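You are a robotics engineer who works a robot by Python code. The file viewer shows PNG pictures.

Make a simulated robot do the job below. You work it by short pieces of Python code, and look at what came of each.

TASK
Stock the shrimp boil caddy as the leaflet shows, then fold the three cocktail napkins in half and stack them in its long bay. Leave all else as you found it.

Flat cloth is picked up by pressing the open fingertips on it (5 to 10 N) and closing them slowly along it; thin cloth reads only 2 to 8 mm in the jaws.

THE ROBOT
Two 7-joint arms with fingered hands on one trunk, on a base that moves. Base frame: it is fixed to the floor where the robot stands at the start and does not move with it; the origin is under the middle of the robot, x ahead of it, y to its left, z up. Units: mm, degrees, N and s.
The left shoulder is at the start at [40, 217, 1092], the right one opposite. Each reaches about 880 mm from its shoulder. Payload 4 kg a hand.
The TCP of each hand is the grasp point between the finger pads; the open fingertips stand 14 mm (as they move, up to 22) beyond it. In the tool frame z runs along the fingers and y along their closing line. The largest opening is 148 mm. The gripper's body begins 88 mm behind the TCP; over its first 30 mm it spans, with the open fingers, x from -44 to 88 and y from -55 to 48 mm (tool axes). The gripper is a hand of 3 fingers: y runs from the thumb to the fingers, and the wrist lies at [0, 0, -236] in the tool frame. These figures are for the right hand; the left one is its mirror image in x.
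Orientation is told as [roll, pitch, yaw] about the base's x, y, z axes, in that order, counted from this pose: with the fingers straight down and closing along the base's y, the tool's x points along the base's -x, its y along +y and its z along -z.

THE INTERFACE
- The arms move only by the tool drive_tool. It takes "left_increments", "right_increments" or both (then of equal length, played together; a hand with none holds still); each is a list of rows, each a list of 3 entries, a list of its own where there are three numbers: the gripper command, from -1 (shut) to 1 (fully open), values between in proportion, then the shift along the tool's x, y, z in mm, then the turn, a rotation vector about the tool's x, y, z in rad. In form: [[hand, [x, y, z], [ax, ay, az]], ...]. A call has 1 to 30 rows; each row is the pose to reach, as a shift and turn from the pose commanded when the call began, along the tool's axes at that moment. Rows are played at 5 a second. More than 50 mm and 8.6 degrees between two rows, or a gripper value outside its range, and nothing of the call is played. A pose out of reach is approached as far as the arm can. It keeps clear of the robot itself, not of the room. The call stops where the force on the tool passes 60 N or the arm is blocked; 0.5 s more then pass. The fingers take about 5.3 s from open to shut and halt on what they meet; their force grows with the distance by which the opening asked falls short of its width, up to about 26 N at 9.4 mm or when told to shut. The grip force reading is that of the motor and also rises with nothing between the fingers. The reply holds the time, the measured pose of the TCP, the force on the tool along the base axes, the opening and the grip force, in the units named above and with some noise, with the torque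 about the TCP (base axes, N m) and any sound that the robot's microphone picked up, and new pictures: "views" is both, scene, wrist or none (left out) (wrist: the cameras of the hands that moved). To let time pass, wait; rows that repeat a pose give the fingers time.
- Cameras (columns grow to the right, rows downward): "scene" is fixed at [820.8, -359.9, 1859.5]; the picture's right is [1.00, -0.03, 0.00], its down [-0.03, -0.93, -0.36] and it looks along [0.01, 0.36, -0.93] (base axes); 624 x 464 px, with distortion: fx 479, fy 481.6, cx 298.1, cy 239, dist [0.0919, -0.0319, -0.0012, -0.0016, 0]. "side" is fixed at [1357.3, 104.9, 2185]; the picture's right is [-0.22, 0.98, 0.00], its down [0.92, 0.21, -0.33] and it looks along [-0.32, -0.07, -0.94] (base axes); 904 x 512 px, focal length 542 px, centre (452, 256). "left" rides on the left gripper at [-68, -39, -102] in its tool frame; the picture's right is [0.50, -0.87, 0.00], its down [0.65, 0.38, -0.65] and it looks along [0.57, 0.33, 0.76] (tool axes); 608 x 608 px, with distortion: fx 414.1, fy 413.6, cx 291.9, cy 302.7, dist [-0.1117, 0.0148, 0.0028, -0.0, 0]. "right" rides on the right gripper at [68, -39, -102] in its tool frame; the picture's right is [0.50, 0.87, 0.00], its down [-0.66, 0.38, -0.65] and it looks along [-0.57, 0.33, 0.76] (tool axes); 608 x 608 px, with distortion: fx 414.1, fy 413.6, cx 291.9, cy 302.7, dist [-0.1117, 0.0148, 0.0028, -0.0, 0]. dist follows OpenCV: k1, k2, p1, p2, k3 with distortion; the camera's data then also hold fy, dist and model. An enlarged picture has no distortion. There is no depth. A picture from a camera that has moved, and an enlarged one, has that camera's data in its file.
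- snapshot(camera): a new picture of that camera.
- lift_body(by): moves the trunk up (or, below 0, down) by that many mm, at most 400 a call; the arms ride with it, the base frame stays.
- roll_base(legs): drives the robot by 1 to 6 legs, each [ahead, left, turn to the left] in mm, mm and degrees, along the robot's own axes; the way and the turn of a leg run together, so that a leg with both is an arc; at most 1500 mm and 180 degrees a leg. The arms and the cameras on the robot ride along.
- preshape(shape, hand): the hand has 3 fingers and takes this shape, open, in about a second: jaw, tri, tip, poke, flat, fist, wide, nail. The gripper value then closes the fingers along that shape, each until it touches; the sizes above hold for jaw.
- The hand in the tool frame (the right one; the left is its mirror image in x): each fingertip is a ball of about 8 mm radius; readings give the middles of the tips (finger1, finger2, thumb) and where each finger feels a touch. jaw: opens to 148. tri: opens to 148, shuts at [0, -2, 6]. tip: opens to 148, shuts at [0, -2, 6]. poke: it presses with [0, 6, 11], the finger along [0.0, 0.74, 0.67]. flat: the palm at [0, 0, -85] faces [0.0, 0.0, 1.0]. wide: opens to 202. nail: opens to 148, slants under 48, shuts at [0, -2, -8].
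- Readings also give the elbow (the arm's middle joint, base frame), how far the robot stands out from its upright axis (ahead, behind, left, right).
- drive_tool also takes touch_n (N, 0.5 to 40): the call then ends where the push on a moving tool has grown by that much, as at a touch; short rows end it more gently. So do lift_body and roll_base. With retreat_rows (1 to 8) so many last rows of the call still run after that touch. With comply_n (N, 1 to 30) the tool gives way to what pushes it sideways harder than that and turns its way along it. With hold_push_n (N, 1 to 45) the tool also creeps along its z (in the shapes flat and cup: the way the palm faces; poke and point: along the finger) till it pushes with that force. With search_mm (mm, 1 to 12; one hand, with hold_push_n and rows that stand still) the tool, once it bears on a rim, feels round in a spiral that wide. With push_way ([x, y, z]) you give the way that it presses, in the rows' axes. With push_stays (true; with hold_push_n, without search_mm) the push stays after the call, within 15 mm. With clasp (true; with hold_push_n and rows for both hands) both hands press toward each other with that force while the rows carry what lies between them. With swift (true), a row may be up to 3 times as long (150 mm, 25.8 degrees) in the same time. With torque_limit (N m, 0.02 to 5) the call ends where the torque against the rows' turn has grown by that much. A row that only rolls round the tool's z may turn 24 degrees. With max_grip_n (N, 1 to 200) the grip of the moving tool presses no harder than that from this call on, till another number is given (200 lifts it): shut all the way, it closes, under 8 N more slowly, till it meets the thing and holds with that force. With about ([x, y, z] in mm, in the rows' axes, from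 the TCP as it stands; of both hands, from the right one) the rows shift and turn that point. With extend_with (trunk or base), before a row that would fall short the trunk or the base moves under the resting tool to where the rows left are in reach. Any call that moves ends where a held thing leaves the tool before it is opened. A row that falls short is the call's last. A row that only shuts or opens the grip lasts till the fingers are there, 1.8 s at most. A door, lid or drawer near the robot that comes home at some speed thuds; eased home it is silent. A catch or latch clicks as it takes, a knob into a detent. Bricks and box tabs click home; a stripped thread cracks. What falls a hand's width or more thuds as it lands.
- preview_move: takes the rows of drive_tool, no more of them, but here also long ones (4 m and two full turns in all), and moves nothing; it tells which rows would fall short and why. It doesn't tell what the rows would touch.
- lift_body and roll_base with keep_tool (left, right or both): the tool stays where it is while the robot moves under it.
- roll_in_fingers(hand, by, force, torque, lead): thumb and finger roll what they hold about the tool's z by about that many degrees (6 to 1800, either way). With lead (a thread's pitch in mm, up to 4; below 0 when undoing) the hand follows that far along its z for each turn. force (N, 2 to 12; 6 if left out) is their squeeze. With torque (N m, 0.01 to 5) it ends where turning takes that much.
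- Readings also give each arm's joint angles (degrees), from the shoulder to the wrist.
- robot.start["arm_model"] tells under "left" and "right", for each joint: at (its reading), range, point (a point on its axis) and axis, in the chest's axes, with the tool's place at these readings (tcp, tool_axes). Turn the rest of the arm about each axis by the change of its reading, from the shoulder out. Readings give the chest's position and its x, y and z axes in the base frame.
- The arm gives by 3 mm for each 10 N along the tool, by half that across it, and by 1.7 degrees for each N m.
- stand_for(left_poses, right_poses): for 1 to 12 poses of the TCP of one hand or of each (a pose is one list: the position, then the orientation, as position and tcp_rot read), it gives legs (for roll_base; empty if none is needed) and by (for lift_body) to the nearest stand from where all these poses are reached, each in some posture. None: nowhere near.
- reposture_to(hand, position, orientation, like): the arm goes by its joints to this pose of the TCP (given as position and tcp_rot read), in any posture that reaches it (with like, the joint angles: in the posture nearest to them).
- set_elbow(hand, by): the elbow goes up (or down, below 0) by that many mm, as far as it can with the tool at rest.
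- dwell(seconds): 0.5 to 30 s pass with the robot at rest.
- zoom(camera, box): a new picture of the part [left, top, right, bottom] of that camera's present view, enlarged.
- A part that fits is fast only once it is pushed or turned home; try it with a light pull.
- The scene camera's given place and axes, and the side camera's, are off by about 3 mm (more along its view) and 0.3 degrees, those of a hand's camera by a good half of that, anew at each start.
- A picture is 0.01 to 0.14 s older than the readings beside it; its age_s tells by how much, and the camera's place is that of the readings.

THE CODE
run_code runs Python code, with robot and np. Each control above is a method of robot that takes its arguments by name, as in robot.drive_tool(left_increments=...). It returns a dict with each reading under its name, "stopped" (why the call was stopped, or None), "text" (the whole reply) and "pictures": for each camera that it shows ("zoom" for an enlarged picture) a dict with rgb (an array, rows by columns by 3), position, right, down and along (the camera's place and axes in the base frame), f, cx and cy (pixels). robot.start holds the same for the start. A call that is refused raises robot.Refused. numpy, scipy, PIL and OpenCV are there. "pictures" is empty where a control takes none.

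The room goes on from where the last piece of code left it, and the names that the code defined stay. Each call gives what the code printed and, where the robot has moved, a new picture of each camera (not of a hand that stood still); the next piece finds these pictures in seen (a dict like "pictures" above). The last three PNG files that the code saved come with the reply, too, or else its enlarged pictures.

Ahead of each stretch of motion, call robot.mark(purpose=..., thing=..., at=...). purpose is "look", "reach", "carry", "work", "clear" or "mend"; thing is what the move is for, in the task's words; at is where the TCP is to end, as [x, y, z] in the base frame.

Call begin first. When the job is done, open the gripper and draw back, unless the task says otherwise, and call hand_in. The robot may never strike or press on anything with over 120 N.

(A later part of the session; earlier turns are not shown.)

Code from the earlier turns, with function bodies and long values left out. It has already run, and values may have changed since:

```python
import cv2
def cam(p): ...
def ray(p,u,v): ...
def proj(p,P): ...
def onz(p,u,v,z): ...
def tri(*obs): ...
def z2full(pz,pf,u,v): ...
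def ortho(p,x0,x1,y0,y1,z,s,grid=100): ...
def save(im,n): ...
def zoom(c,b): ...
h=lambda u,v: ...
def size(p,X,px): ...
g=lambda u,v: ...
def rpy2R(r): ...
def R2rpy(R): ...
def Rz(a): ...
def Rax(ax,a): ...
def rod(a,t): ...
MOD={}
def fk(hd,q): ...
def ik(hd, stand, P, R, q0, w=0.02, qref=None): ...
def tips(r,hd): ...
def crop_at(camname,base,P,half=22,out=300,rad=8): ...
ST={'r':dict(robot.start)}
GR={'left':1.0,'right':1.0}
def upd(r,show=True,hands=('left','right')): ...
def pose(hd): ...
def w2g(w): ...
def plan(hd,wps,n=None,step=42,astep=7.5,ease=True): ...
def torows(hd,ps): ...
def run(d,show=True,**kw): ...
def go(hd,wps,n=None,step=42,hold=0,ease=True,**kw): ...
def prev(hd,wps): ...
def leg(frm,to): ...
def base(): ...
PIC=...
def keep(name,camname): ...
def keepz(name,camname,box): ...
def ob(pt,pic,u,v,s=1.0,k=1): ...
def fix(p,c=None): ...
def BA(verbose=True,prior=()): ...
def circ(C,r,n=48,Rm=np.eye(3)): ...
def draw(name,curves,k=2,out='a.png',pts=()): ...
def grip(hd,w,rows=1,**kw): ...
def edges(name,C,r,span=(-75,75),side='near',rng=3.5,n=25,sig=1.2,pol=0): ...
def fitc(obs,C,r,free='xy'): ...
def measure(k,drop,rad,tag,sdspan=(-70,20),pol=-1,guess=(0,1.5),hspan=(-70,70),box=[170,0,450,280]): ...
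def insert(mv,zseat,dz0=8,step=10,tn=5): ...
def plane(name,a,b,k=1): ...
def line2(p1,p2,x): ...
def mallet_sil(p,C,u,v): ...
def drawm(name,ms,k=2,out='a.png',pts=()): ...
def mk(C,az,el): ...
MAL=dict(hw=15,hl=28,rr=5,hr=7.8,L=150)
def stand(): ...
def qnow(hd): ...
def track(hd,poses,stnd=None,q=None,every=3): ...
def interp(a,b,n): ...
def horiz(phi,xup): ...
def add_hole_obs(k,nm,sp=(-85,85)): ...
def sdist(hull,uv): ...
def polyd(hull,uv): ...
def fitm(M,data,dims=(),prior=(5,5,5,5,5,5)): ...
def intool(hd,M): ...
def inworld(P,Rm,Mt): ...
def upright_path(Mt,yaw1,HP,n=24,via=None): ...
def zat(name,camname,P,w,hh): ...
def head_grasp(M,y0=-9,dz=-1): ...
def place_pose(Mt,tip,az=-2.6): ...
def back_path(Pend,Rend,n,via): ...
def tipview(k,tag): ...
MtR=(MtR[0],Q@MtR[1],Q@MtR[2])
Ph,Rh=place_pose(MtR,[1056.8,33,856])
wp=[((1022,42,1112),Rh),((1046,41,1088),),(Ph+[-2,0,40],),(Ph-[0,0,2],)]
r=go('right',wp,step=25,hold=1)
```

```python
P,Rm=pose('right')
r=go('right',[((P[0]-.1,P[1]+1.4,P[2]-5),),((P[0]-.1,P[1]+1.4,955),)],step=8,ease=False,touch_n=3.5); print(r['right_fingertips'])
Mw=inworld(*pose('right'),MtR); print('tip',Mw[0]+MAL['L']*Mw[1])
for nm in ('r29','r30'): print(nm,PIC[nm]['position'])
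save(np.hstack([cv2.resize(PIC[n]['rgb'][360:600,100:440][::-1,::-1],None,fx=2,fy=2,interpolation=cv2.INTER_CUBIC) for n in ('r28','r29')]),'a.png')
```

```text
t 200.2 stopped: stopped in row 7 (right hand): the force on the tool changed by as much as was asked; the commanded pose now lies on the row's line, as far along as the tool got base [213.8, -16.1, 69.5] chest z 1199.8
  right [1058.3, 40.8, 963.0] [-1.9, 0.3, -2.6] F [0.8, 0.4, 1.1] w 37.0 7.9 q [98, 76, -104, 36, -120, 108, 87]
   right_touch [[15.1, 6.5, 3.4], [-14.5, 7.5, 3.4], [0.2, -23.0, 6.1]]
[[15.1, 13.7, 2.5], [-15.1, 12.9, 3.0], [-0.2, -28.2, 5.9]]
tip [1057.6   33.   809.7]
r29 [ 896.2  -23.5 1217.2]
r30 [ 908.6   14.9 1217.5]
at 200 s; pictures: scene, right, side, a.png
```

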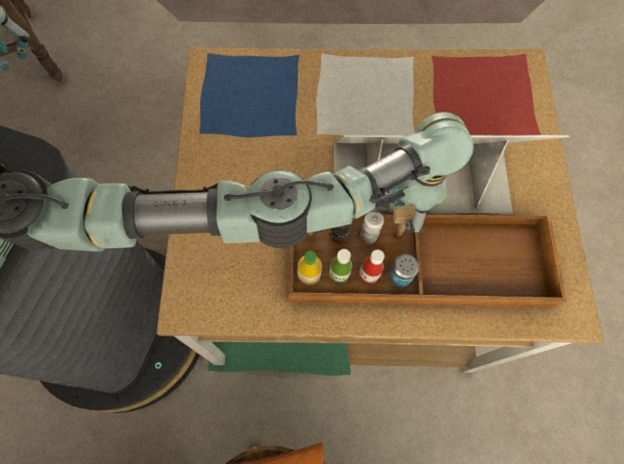

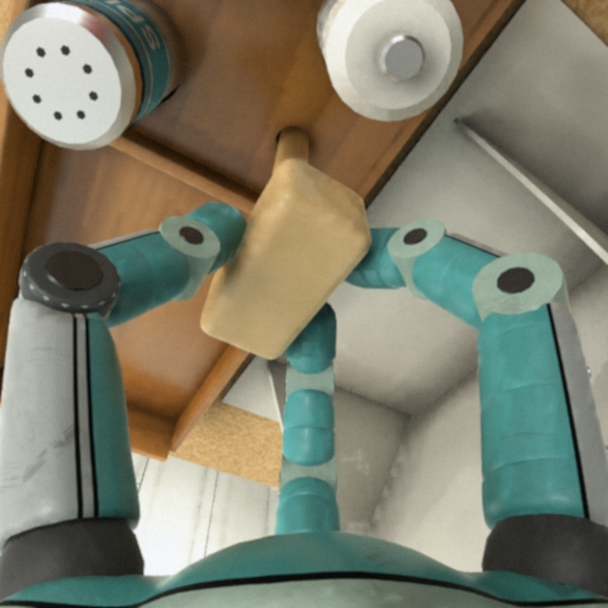

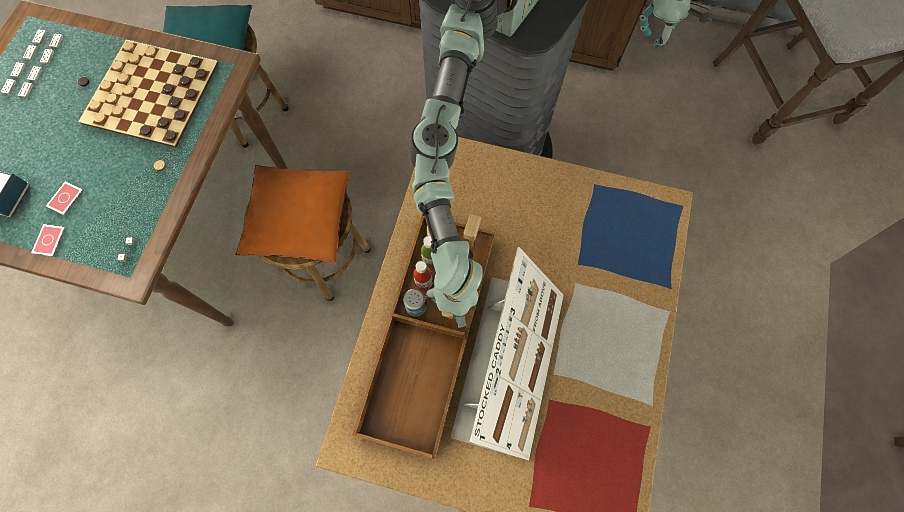

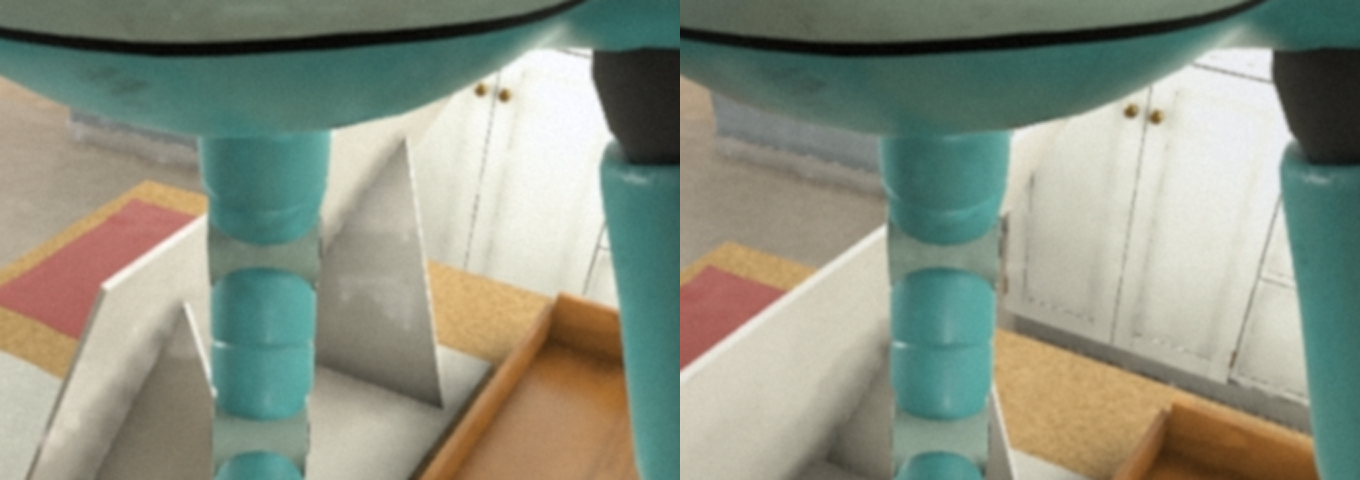

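```python
fl=lambda x,y:(439-(x+.5)/2+.5,599-(y+.5)/2+.5)
a,b=fix(PIC['r28']),fix(PIC['r29'])
print('knob',tri((a,*fl(481,90)),(b,*fl(451,110))),tri((a,*fl(504,95)),(b,*fl(477,117))))
for q in [(335,315),(435,343),(550,382),(625,405)]: print('door bottom at z=100',onz(b,*fl(*q),100),'z=0',onz(b,*fl(*q),0))
for q in [(40,165),(190,195)]: print('wall foot',onz(b,*fl(*q),0))
robot.mark(purpose='clear',thing='second mallet',at=[700,120,1020])
grip('right',60)
P,Rm=pose('right')
wp=[(P+[-2,0,42],),(P+[-45,-8,72],),((830,40,1040),None,32),((690,150,1020),rpy2R([0,0,70]))]
prev('right',wp)
```

```text
knob (array([2609.4,  492. ,  615.3]), [0.5, 0.5]) (array([2615.5,  440. ,  612.1]), [1.6, 1.6])
door bottom at z=100 [2570.8  699.7  100. ] z=0 [2720.7  764.7    0. ]
door bottom at z=100 [2580.1  438.7  100. ] z=0 [2730.8  480.3    0. ]
door bottom at z=100 [2568.5  150.1  100. ] z=0 [2718.2  165.9    0. ]
door bottom at z=100 [2573.2  -25.7  100. ] z=0 [2723.2  -25.6    0. ]
wall foot [3114.2 2100.5    0. ]
wall foot [3151.8 1498.3    0. ]
t 201.8 stopped: None base [213.8, -16.1, 69.5] chest z 1199.8
  right [1058.0, 40.7, 963.1] [-1.9, 0.3, -2.6] F [0.7, 0.4, 0.2] w 58.9 0.1 q [98, 76, -104, 36, -120, 108, 87]
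  tips [[32.1, 19.0, 6.2], [-32.7, 19.4, 6.9], [0.1, -38.4, 5.9]]
every row is in reach
right fingertips at the last pose, as now bent (base frame): [[661.0, 126.0, 1014.0], [683.0, 187.0, 1014.0], [725.0, 137.0, 1014.0]]
at 202 s; pictures: scene, right, side
```

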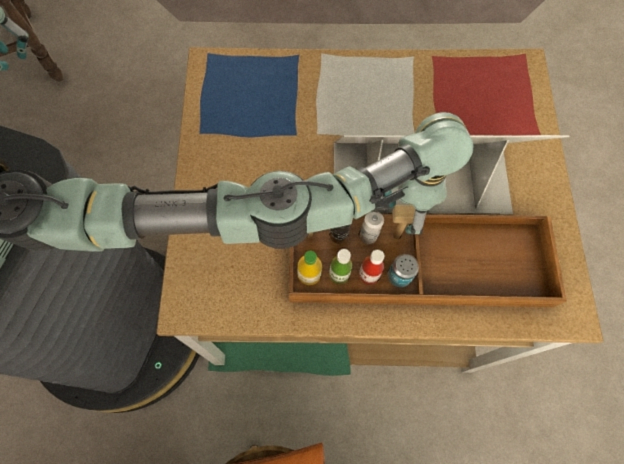

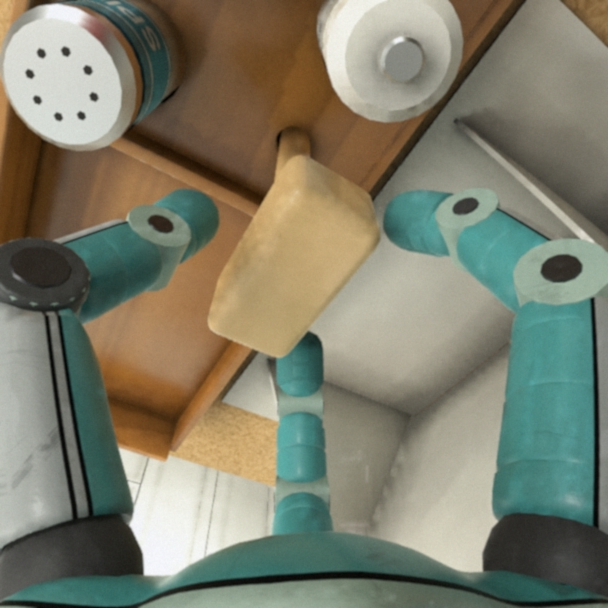

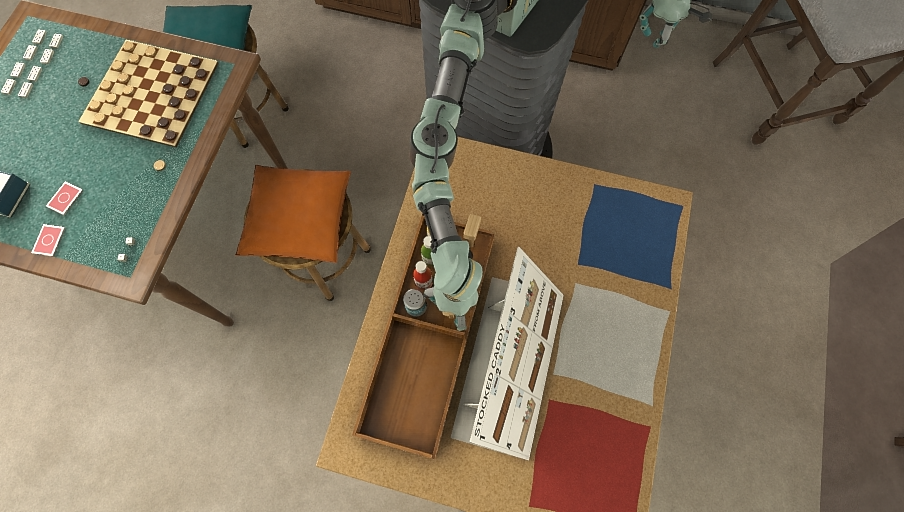

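```python
keepz('sd_bay','side',[345,305,485,465]); keepz('sc_bay2','scene',[405,195,575,320])
a=ortho(fix(PIC['sd_bay']),1060,1420,-160,120,857,0.4,20); b=ortho(fix(PIC['sc_bay2']),1060,1420,-160,120,857,0.4,20)
save(a,'a.png'); save(b,'b.png')
keepz('sc_nap','scene',[185,40,555,145]); save(ortho(fix(PIC['sc_nap']),540,1520,280,640,800,0.7,50),'c.png')
def margin(hd,q):
    rg=MOD[hd]['rng']; return np.minimum(q-rg[:,0],rg[:,1]-q).min()
qL0=np.array([86,20,-88,95,-128,112,-60.]); qR0=np.array([86,20,-88,95,-128,112,80.])
for stnd in [(1775,-100,175),(1770,-100,165),(1770,-200,155),(1740,-300,145),(1690,-390,135),(1600,-460,122),(1500,-495,110)]:
    out=[]
    for hd,x,q0 in (('left',1155,qL0),('right',1322,qR0)):
        for y,z in ((-170,940),(35,825)):
            q,e,pts=ik(hd,stnd+(1199,),(x,y,z),rpy2R([0,0,120]),q0); out.append(f'{hd[0]} q2={q[1]:.0f} q4={q[3]:.0f} q7={q[6]:.0f} e={e:.0f}')
    print(stnd,out)
```

```text
(1775, -100, 175) ['l q2=17 q4=63 q7=-132 e=0', 'l q2=-20 q4=14 q7=-137 e=25', 'r q2=-7 q4=78 q7=169 e=23', 'r q2=24 q4=100 q7=169 e=2']
(1770, -100, 165) ['l q2=34 q4=78 q7=-123 e=0', 'l q2=-4 q4=30 q7=-128 e=0', 'r q2=-17 q4=73 q7=169 e=7', 'r q2=13 q4=92 q7=165 e=0']
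(1770, -200, 155) ['l q2=36 q4=80 q7=-113 e=0', 'l q2=-10 q4=11 q7=-131 e=9', 'r q2=-13 q4=79 q7=165 e=0', 'r q2=13 q4=83 q7=152 e=0']
(1740, -300, 145) ['l q2=37 q4=85 q7=-100 e=0', 'l q2=-9 q4=11 q7=-122 e=18', 'r q2=-8 q4=85 q7=157 e=0', 'r q2=12 q4=76 q7=140 e=0']
(1690, -390, 135) ['l q2=39 q4=91 q7=-87 e=0', 'l q2=-7 q4=11 q7=-113 e=20', 'r q2=-3 q4=91 q7=150 e=0', 'r q2=11 q4=68 q7=127 e=0']
(1600, -460, 122) ['l q2=44 q4=105 q7=-66 e=0', 'l q2=1 q4=23 q7=-98 e=0', 'r q2=1 q4=100 q7=142 e=0', 'r q2=8 q4=64 q7=115 e=0']
(1500, -495, 110) ['l q2=47 q4=119 q7=-46 e=0', 'l q2=16 q4=55 q7=-70 e=0', 'r q2=5 q4=109 q7=137 e=0', 'r q2=7 q4=65 q7=106 e=0']
at 202 s; pictures: a.png, b.png, c.png
```

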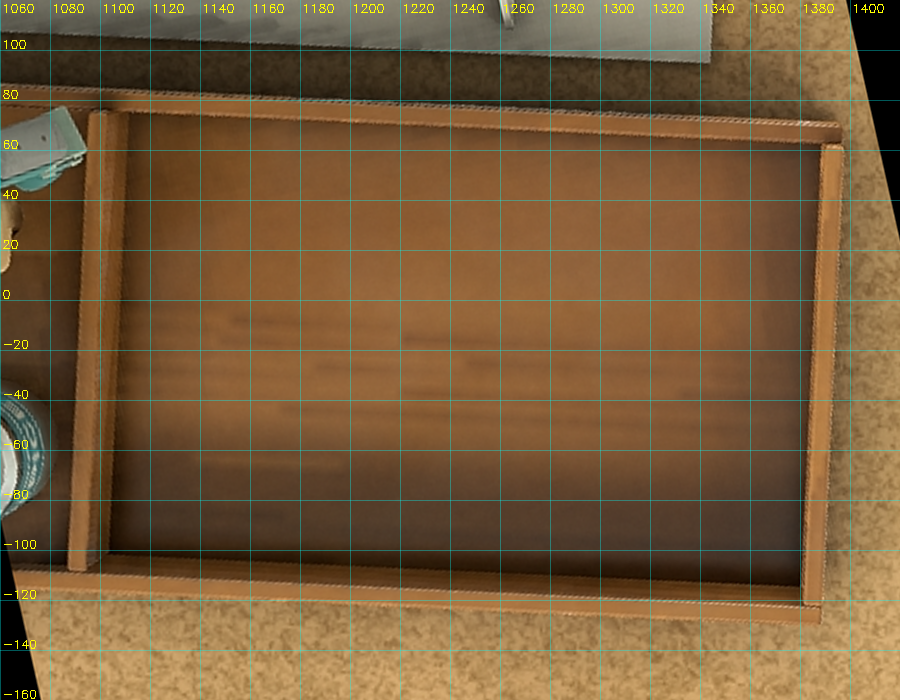

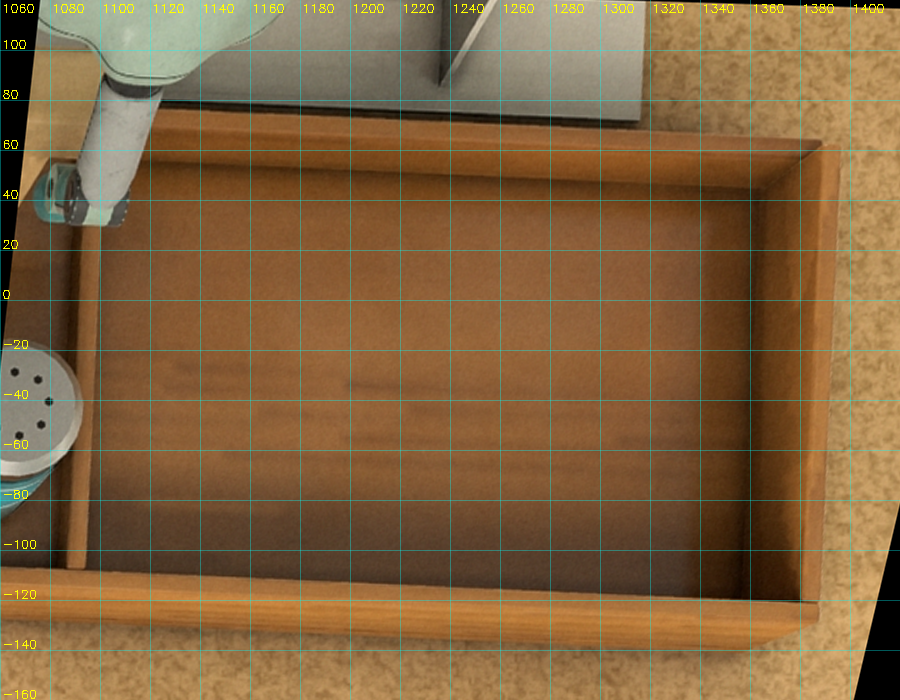

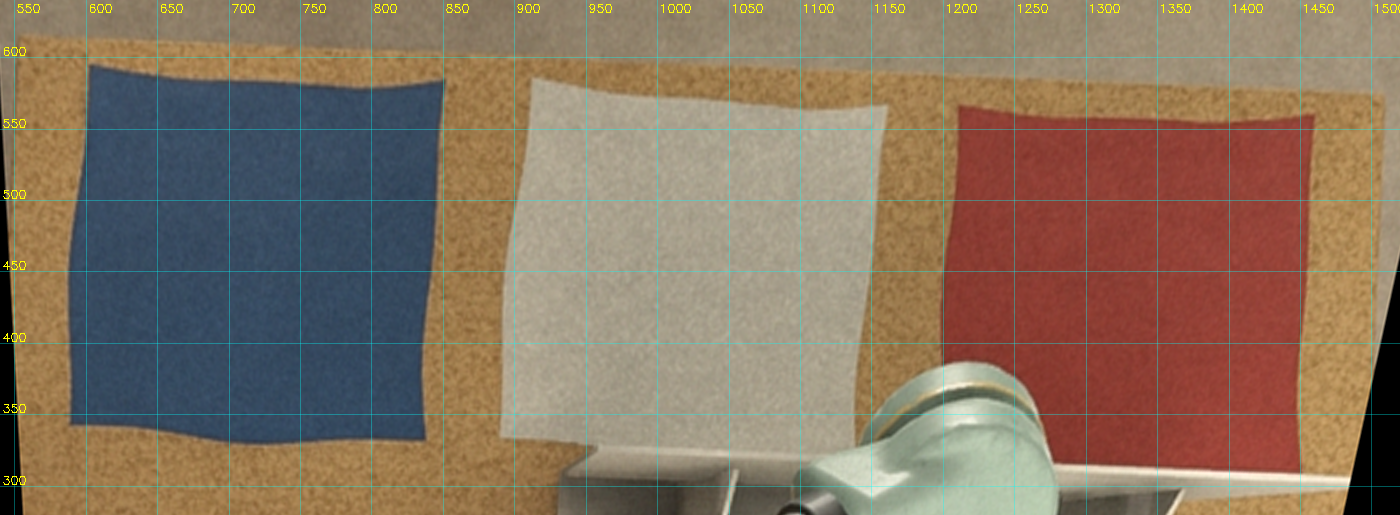

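```python
def rel(x,y,z,b=None):
    b=base() if b is None else np.array(b,float); return Rz(b[2])@np.array([x,y,0.])+[b[0],b[1],z]
P,Rm=pose('right')
wp=[(P+[-2,0,42],),(P+[-45,-8,72],),((830,40,1040),rpy2R([0,0,15]),32),((690,160,1030),rpy2R([0,0,70])),(rel(420,-110,1005),rpy2R([0,0,160]))]
ps=plan('right',wp,step=44); print(len(ps))
print(robot.preview_move(right_increments=torows('right',ps))['text'])
r=run({'right':ps})
keepz('sd_done','side',[380,205,510,335]); save(PIC['sd_done']['rgb'],'a.png')
keepz('sc_done','scene',[280,190,440,310]); save(cv2.resize(PIC['sc_done']['rgb'],None,fx=1.5,fy=1.5,interpolation=cv2.INTER_CUBIC),'b.png')
def arc(a,b,n=12):
    l=leg(np.array(a,float),b); out=[]
    for t in np.linspace(0,1,n):
        th=np.radians(l[2])*t; V=np.eye(2) if abs(th)<1e-6 else np.array([[np.sin(th),-(1-np.cos(th))],[1-np.cos(th),np.sin(th)]])/th
        out.append([*(np.array(a[:2])+Rz(a[2])[:2,:2]@V@(np.array(l[:2])*t)),a[2]+l[2]*t])
    return np.array(out)
TAB=np.array([[516,-160],[553,615],[1509,574],[1472,-203]],float)
def route(pts,check=True):
    pts=[base()]+[np.array(p,float) for p in pts]; legs=[]
    for a,b in zip(pts,pts[1:]):
        legs.append(leg(a,b)); A_=arc(a,b,25)
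        if check: print('leg',legs[-1],'min clearance to table',round(min(-cv2.pointPolygonTest(np.float32(TAB),(float(p[0]),float(p[1])),True) for p in A_)-280),'x range',A_[:,0].min().round(),A_[:,0].max().round(),'y range',A_[:,1].min().round(),A_[:,1].max().round())
    return legs
legs=route([(185,600,10),(740,920,-92.5)])
```

```text
28
every row is in reach
right fingertips at the last pose, as now bent (base frame): [[487.0, 310.0, 999.0], [426.0, 332.0, 999.0], [477.0, 375.0, 999.0]]
t 208.5 stopped: None base [213.8, -16.1, 69.5] chest z 1199.8
  right [463.3, 339.0, 1005.4] [-0.1, 0.1, 159.9] F [0.7, 0.1, 0.4] w 32.7 0.0 q [102, 32, -97, 118, -114, 102, 53]
leg [389.1, 514.9, -59.5] min clearance to table 29 x range 117.0 214.0 y range -16.0 600.0
leg [236.6, 695.6, -102.5] min clearance to table 33 x range 185.0 740.0 y range 600.0 948.0
at 209 s; pictures: scene, right, side, a.png, b.png
```

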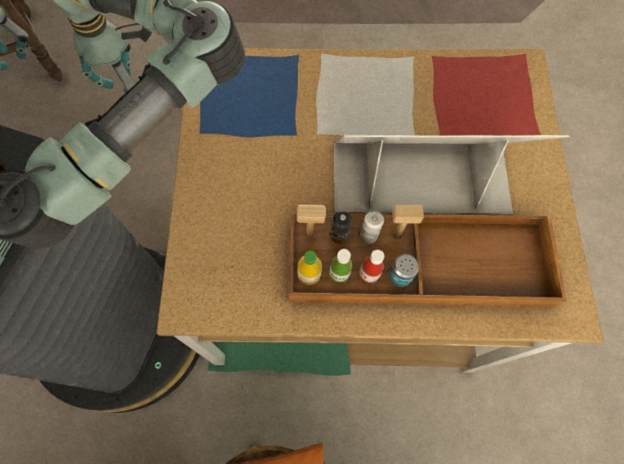

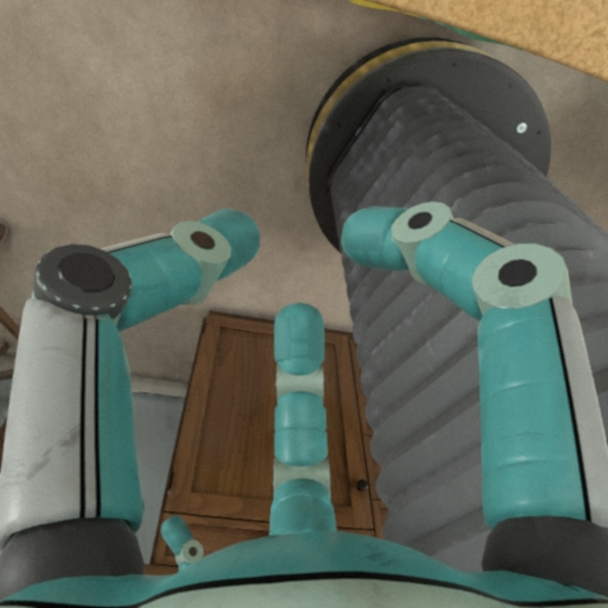

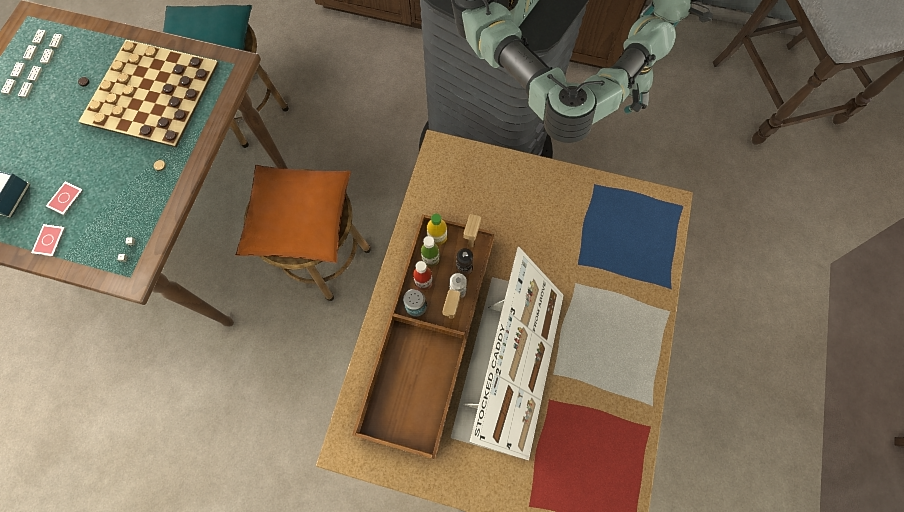

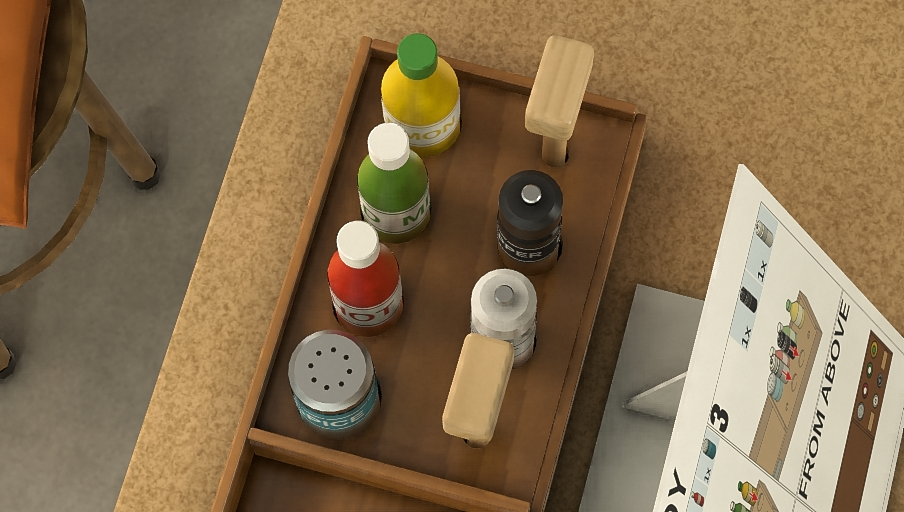

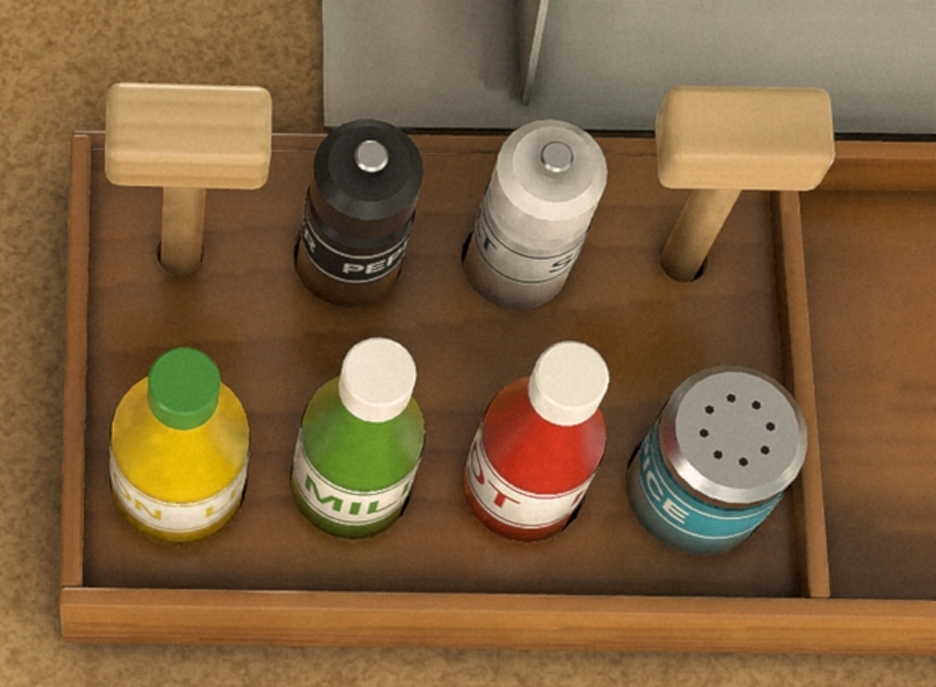

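```python
NAP={'blue':(np.array([720.3,461.,800]),-2.8),'gray':(np.array([1020.5,447.5,800]),-3.8),'red':(np.array([1326,435,800]),-2.0)}
Cn,az=NAP['blue']
robot.mark(purpose='reach',thing='blue napkin',at=[816,456,815])
r=upd(robot.roll_base(legs=legs)); print(r['text'][-200:])
def pair(C,fw,half,z):
    """poses of left and right TCP for a pair that faces fw (deg)"""
    l=np.array([-np.sin(np.radians(fw)),np.cos(np.radians(fw)),0]); c=np.array([C[0],C[1],z],float)
    return {'left':(c+half*l,rpy2R([0,0,fw+30])),'right':(c-half*l,rpy2R([0,0,fw+150]))}
def go2(wps,w=None,n=None,step=40,hold=0,ease=True,dry=False,**kw):
    """wps: list of pair dicts"""
    ws=w if isinstance(w,(list,tuple)) else [w]*len(wps)
    mk_=lambda hd,n:plan(hd,[(p[hd][0],p[hd][1],ww) for p,ww in zip(wps,ws)],n,step,ease=ease)
    n=max(len(mk_(hd,n)) for hd in ('left','right')); d={hd:mk_(hd,n) for hd in ('left','right')}
    for hd in d: d[hd]+=[d[hd][-1]]*hold
    if dry: print(robot.preview_move(**{hd+'_increments':torows(hd,d[hd]) for hd in d})['text']); return d
    return run(d,**kw)
fw=az-90
d=go2([pair(Cn,fw,98,880),pair(Cn,fw,96,835)],w=36,dry=True); print(len(d['left']))
```

```text
t 216.9 stopped: None base [732.1, 920.5, -91.8] chest z 1199.8
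  left [862.5, 510.9, 1000.4] [0.0, -0.2, -61.9] F [0.4, 0.4, 0.2] w 32.0 0.0 q [86, 37, -76, 123, -132, 126, -19]
  right [607.7, 503.4, 1005.0] [-0.1, 0.1, -1.9] F [-0.3, -0.3, 0.5] w 32.7 0.1 q [102, 32, -97, 118, -114, 102, 53]
-91.8]
stands out: [510.0, 280.0, 480.0, 450.0]
chest position: [731.7, 913.2, 1199.8]
chest axes: [[-0.0348, -0.9994, -0.0048], [0.9994, -0.0348, -0.0004], [0.0002, -0.0048, 1.0]]
cut short: leg 1, 2
every row is in reach
left fingertips at the last pose, as now bent (base frame): [[837.0, 443.0, 829.0], [817.0, 480.0, 829.0], [795.0, 445.0, 829.0]]
right fingertips at the last pose, as now bent (base frame): [[604.0, 454.0, 829.0], [626.0, 489.0, 829.0], [645.0, 453.0, 829.0]]
11
at 217 s; pictures: scene, right, left, side
```

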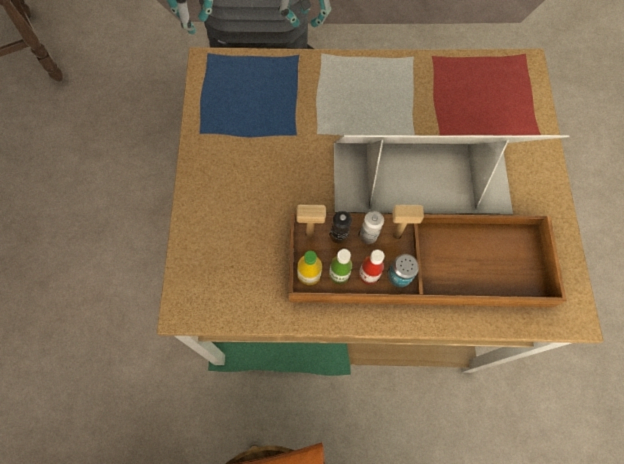

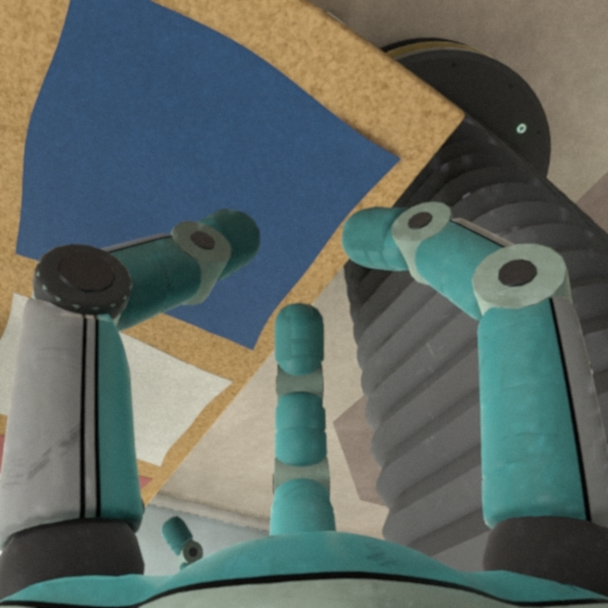

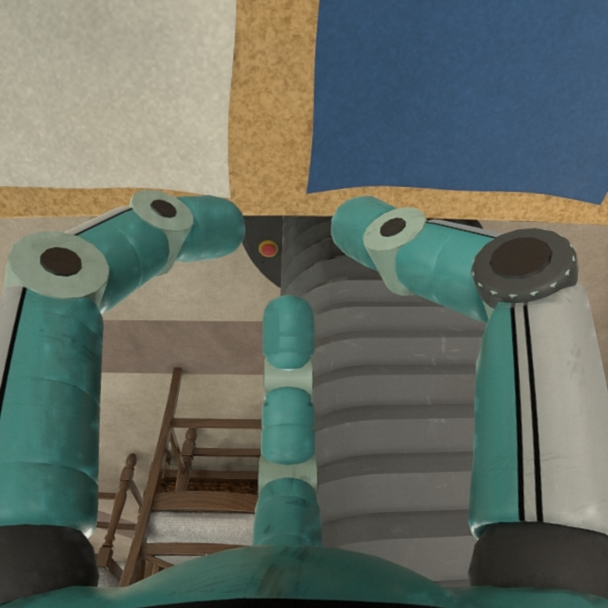

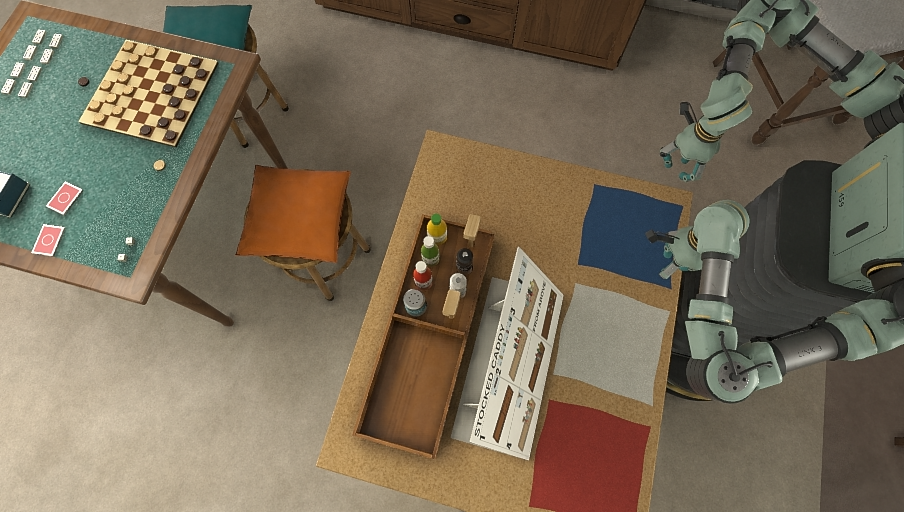

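```python
Cn=np.array([715.5,461.,800])
r=go2([pair(Cn,fw,100,880),pair(Cn,fw,97,835),pair(Cn,fw,97,818)],w=38,hold=1)
d=go2([pair(Cn,fw,80,815)],dry=True)
def still(n,w=None,**kw):
    a={}
    for hd in ('left','right'):
        g_=GR[hd] if w is None else w2g(w); a[hd+'_increments']=[[g_,[0,0,0],[0,0,0]]]*n
    r=robot.drive_tool(**a,**kw)
    if w is not None: GR['left']=GR['right']=w2g(w)
    upd(r); print('  tips',r['left_fingertips'],r['right_fingertips']); return r
r=still(7,hold_push_n=6)
print([l for l in r['text'].split('\n') if 'mean' in l or 'push' in l])
```

```text
t 219.6 stopped: None base [732.1, 920.5, -91.8] chest z 1199.6
  left [812.1, 456.2, 817.7] [0.3, 0.0, -62.9] F [0.1, 0.2, 0.1] w 38.2 0.1 q [68, 27, -85, 102, -145, 108, -21]
  right [618.1, 465.7, 818.2] [-0.1, 0.0, 57.1] F [-0.1, -0.5, 0.3] w 38.9 0.1 q [86, 25, -112, 103, -123, 80, -1]
every row is in reach
left fingertips at the last pose, as now bent (base frame): [[818.0, 442.0, 809.0], [797.0, 485.0, 809.0], [772.0, 445.0, 810.0]]
right fingertips at the last pose, as now bent (base frame): [[612.0, 452.0, 809.0], [637.0, 492.0, 809.0], [659.0, 450.0, 809.0]]
t 221.3 stopped: None base [732.1, 920.5, -91.8] chest z 1199.7
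  left [812.0, 456.2, 815.3] [0.2, -0.1, -62.8] F [0.6, -0.5, 7.1] w 39.1 0.0 q [67, 27, -85, 102, -146, 108, -21]
  right [618.0, 465.6, 815.7] [-0.1, 0.2, 57.0] F [-2.4, -1.3, 6.8] w 38.2 0.0 q [86, 25, -112, 103, -123, 80, -1]
  tips [[-23.7, 14.4, 5.6], [23.7, 14.4, 5.8], [-0.1, -27.5, 6.6]] [[22.9, 12.2, 6.5], [-22.1, 14.2, 6.7], [0.3, -26.9, 5.9]]
['left_mean force: [0.1, -0.39, 4.51]', 'right_mean force: [-1.35, -0.67, 5.07]']
at 221 s; pictures: scene, right, left, side
```

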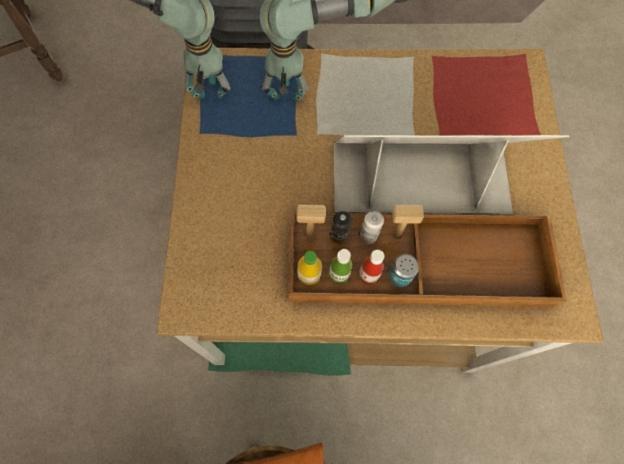

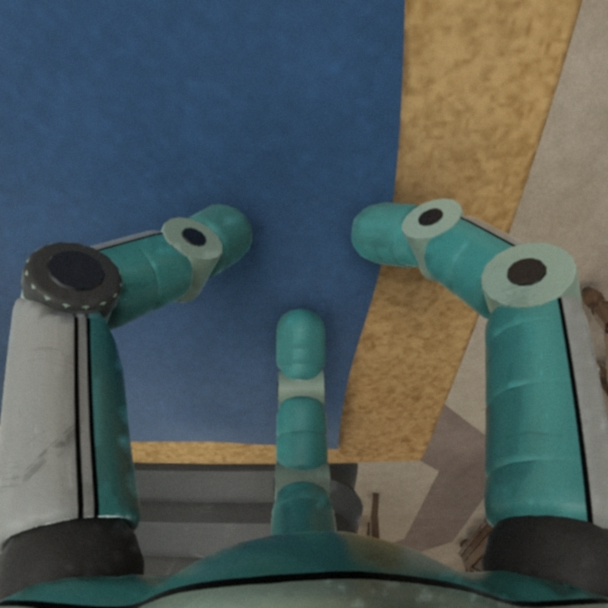

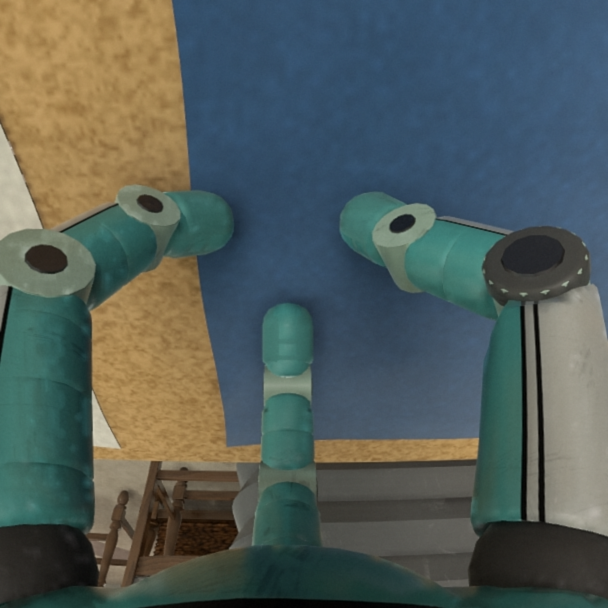

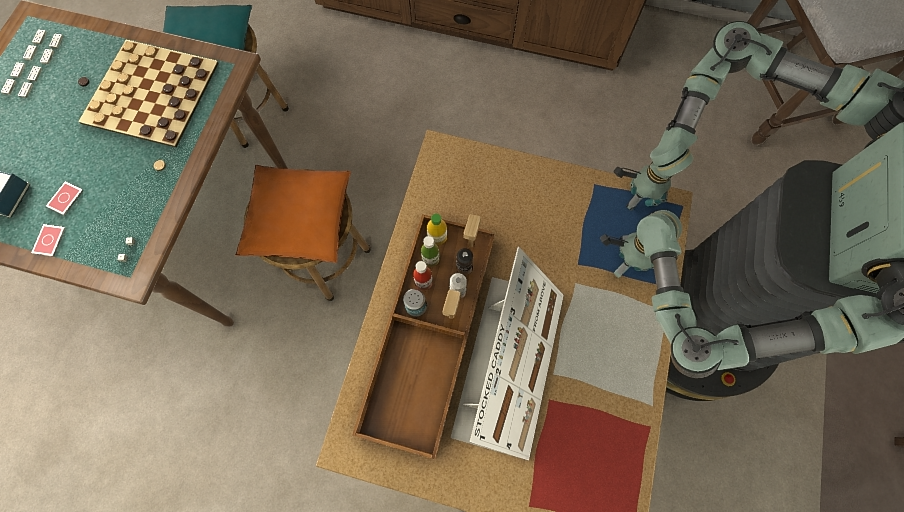

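```python
def pinch(fw,inward=16,n=7,extra=4,push=6):
    l=np.array([-np.sin(np.radians(fw)),np.cos(np.radians(fw)),0]); d={}
    for hd,sg in (('left',-1),('right',1)):
        P,Rm=pose(hd); d[hd]=[(P+sg*l*inward*min(1,(i+1)/n),Rm,-1.0) for i in range(n+extra)]
    r=run(d,hold_push_n=push); print('  tips',r['left_fingertips'],r['right_fingertips']); return r
robot.mark(purpose='work',thing='blue napkin',at=[796,457,815])
r=pinch(fw)
def shots(C,w=130):
    zat('zs','side',C,w,int(w*.57)); zat('zc','scene',C,w,int(w*.75))
    save(cv2.resize(PIC['zs']['rgb'],None,fx=1.3,fy=1.3,interpolation=cv2.INTER_CUBIC),'a.png'); save(cv2.resize(PIC['zc']['rgb'],None,fx=1.8,fy=1.8,interpolation=cv2.INTER_CUBIC),'b.png')
shots(Cn,170)
```

```text
t 223.9 stopped: None base [732.1, 920.5, -91.8] chest z 1199.6
  left [795.9, 457.2, 816.4] [0.1, -0.1, -62.9] F [-0.1, 0.6, 6.1] w 0.0 26.0 q [68, 25, -86, 101, -146, 108, -20]
  right [634.8, 465.6, 816.2] [-0.1, 0.0, 57.1] F [-0.3, 0.8, 2.1] w 0.0 25.9 q [85, 23, -111, 102, -123, 81, 0]
  tips [[-10.1, 6.9, 5.5], [6.0, 5.3, 7.0], [0.2, -2.8, 7.6]] [[9.1, 3.4, 2.6], [-1.1, 6.7, 6.3], [-0.7, -1.8, 6.2]]
at 224 s; pictures: scene, right, left, side, a.png, b.png
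```

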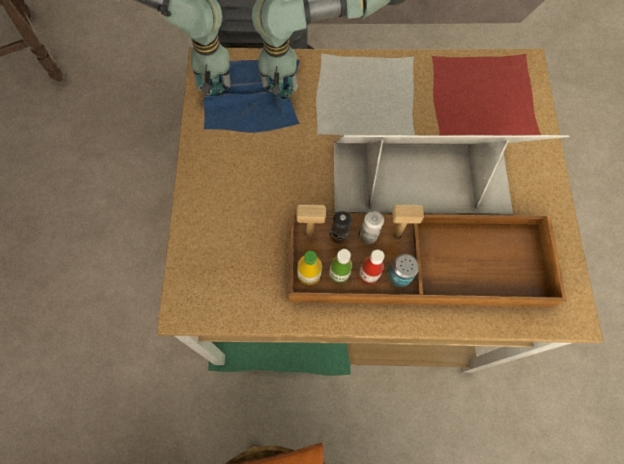

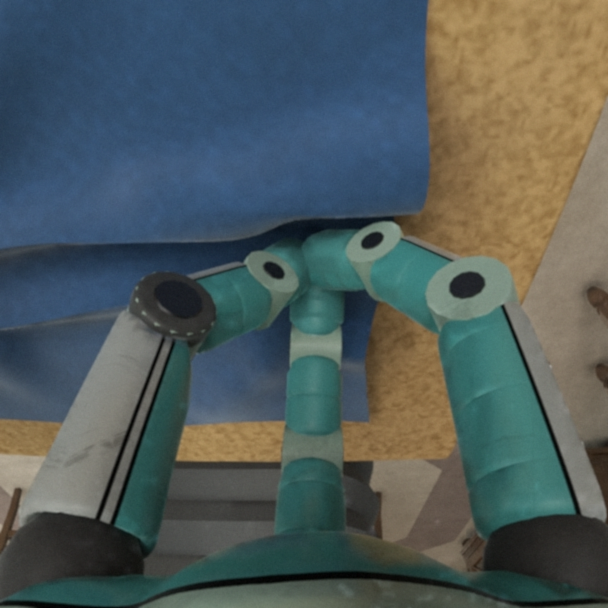

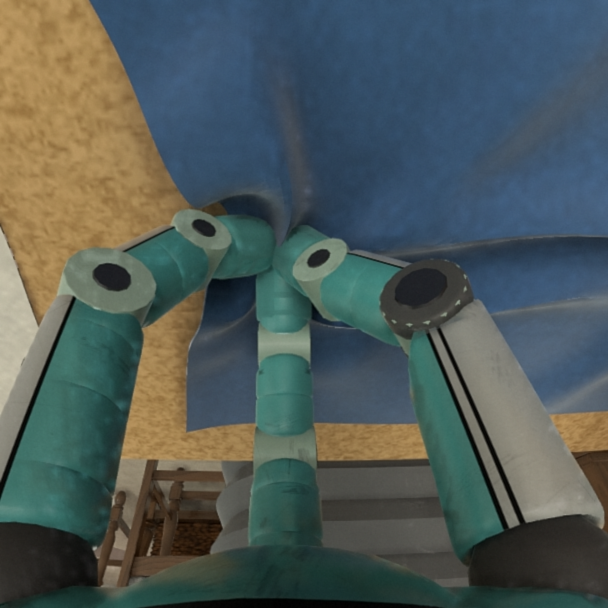

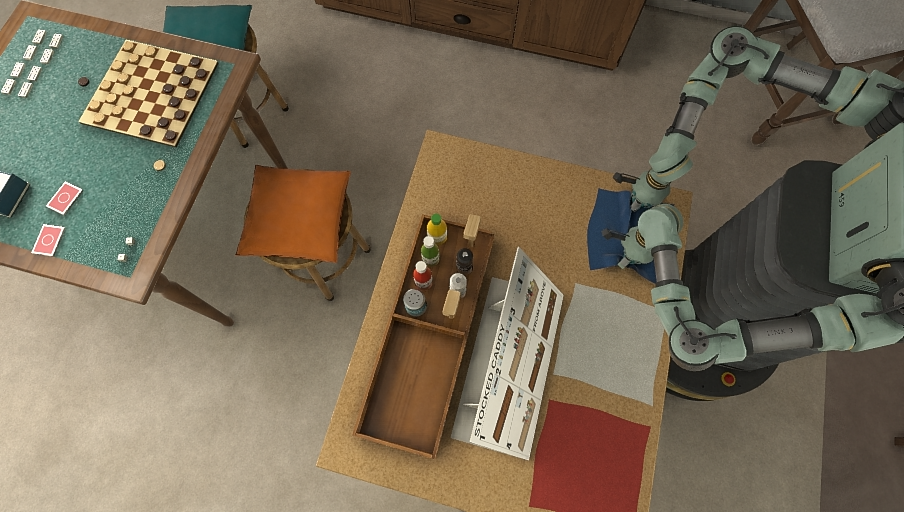

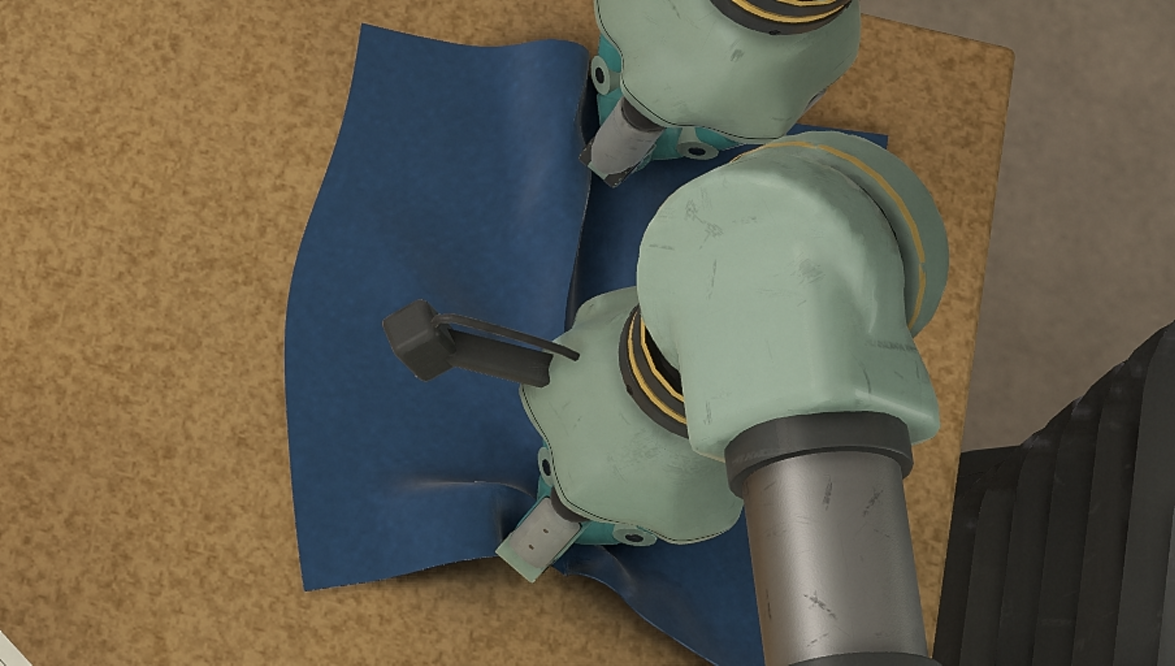

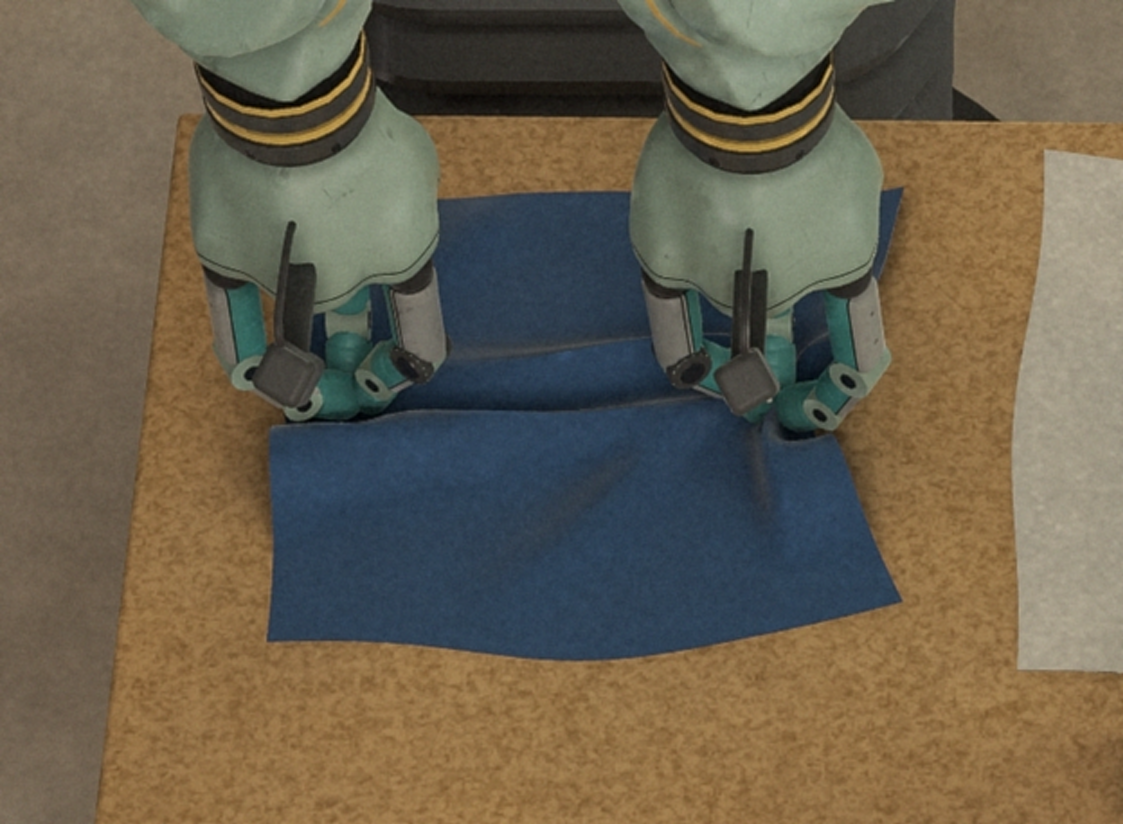

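```python
def shift2(dv,**kw):
    return go2([{hd:(pose(hd)[0]+np.array(v,float),pose(hd)[1]) for hd in ('left','right')} for v in dv],**kw)
r=shift2([(0,0,10),(0,0,40)],step=9); print(r['left_fingertips'],r['right_fingertips'])
shots(Cn+[0,0,20],170)
```

```text
t 225.7 stopped: None base [732.1, 920.5, -91.8] chest z 1199.6
  left [796.7, 456.9, 854.0] [0.1, -0.1, -62.8] F [0.2, 0.5, -0.8] w 0.0 26.0 q [72, 25, -85, 104, -143, 111, -19]
  right [634.1, 465.1, 854.9] [-0.1, 0.0, 57.0] F [-0.7, 0.1, -0.5] w 3.2 0.1 q [90, 24, -110, 105, -120, 84, -1]
[[-10.1, 6.9, 5.5], [6.0, 5.3, 7.0], [0.2, -2.8, 7.6]] [[9.8, 5.2, 3.6], [-2.9, 6.1, 6.1], [0.5, -6.0, 4.3]]
at 226 s; pictures: scene, right, left, side, a.png, b.png
```

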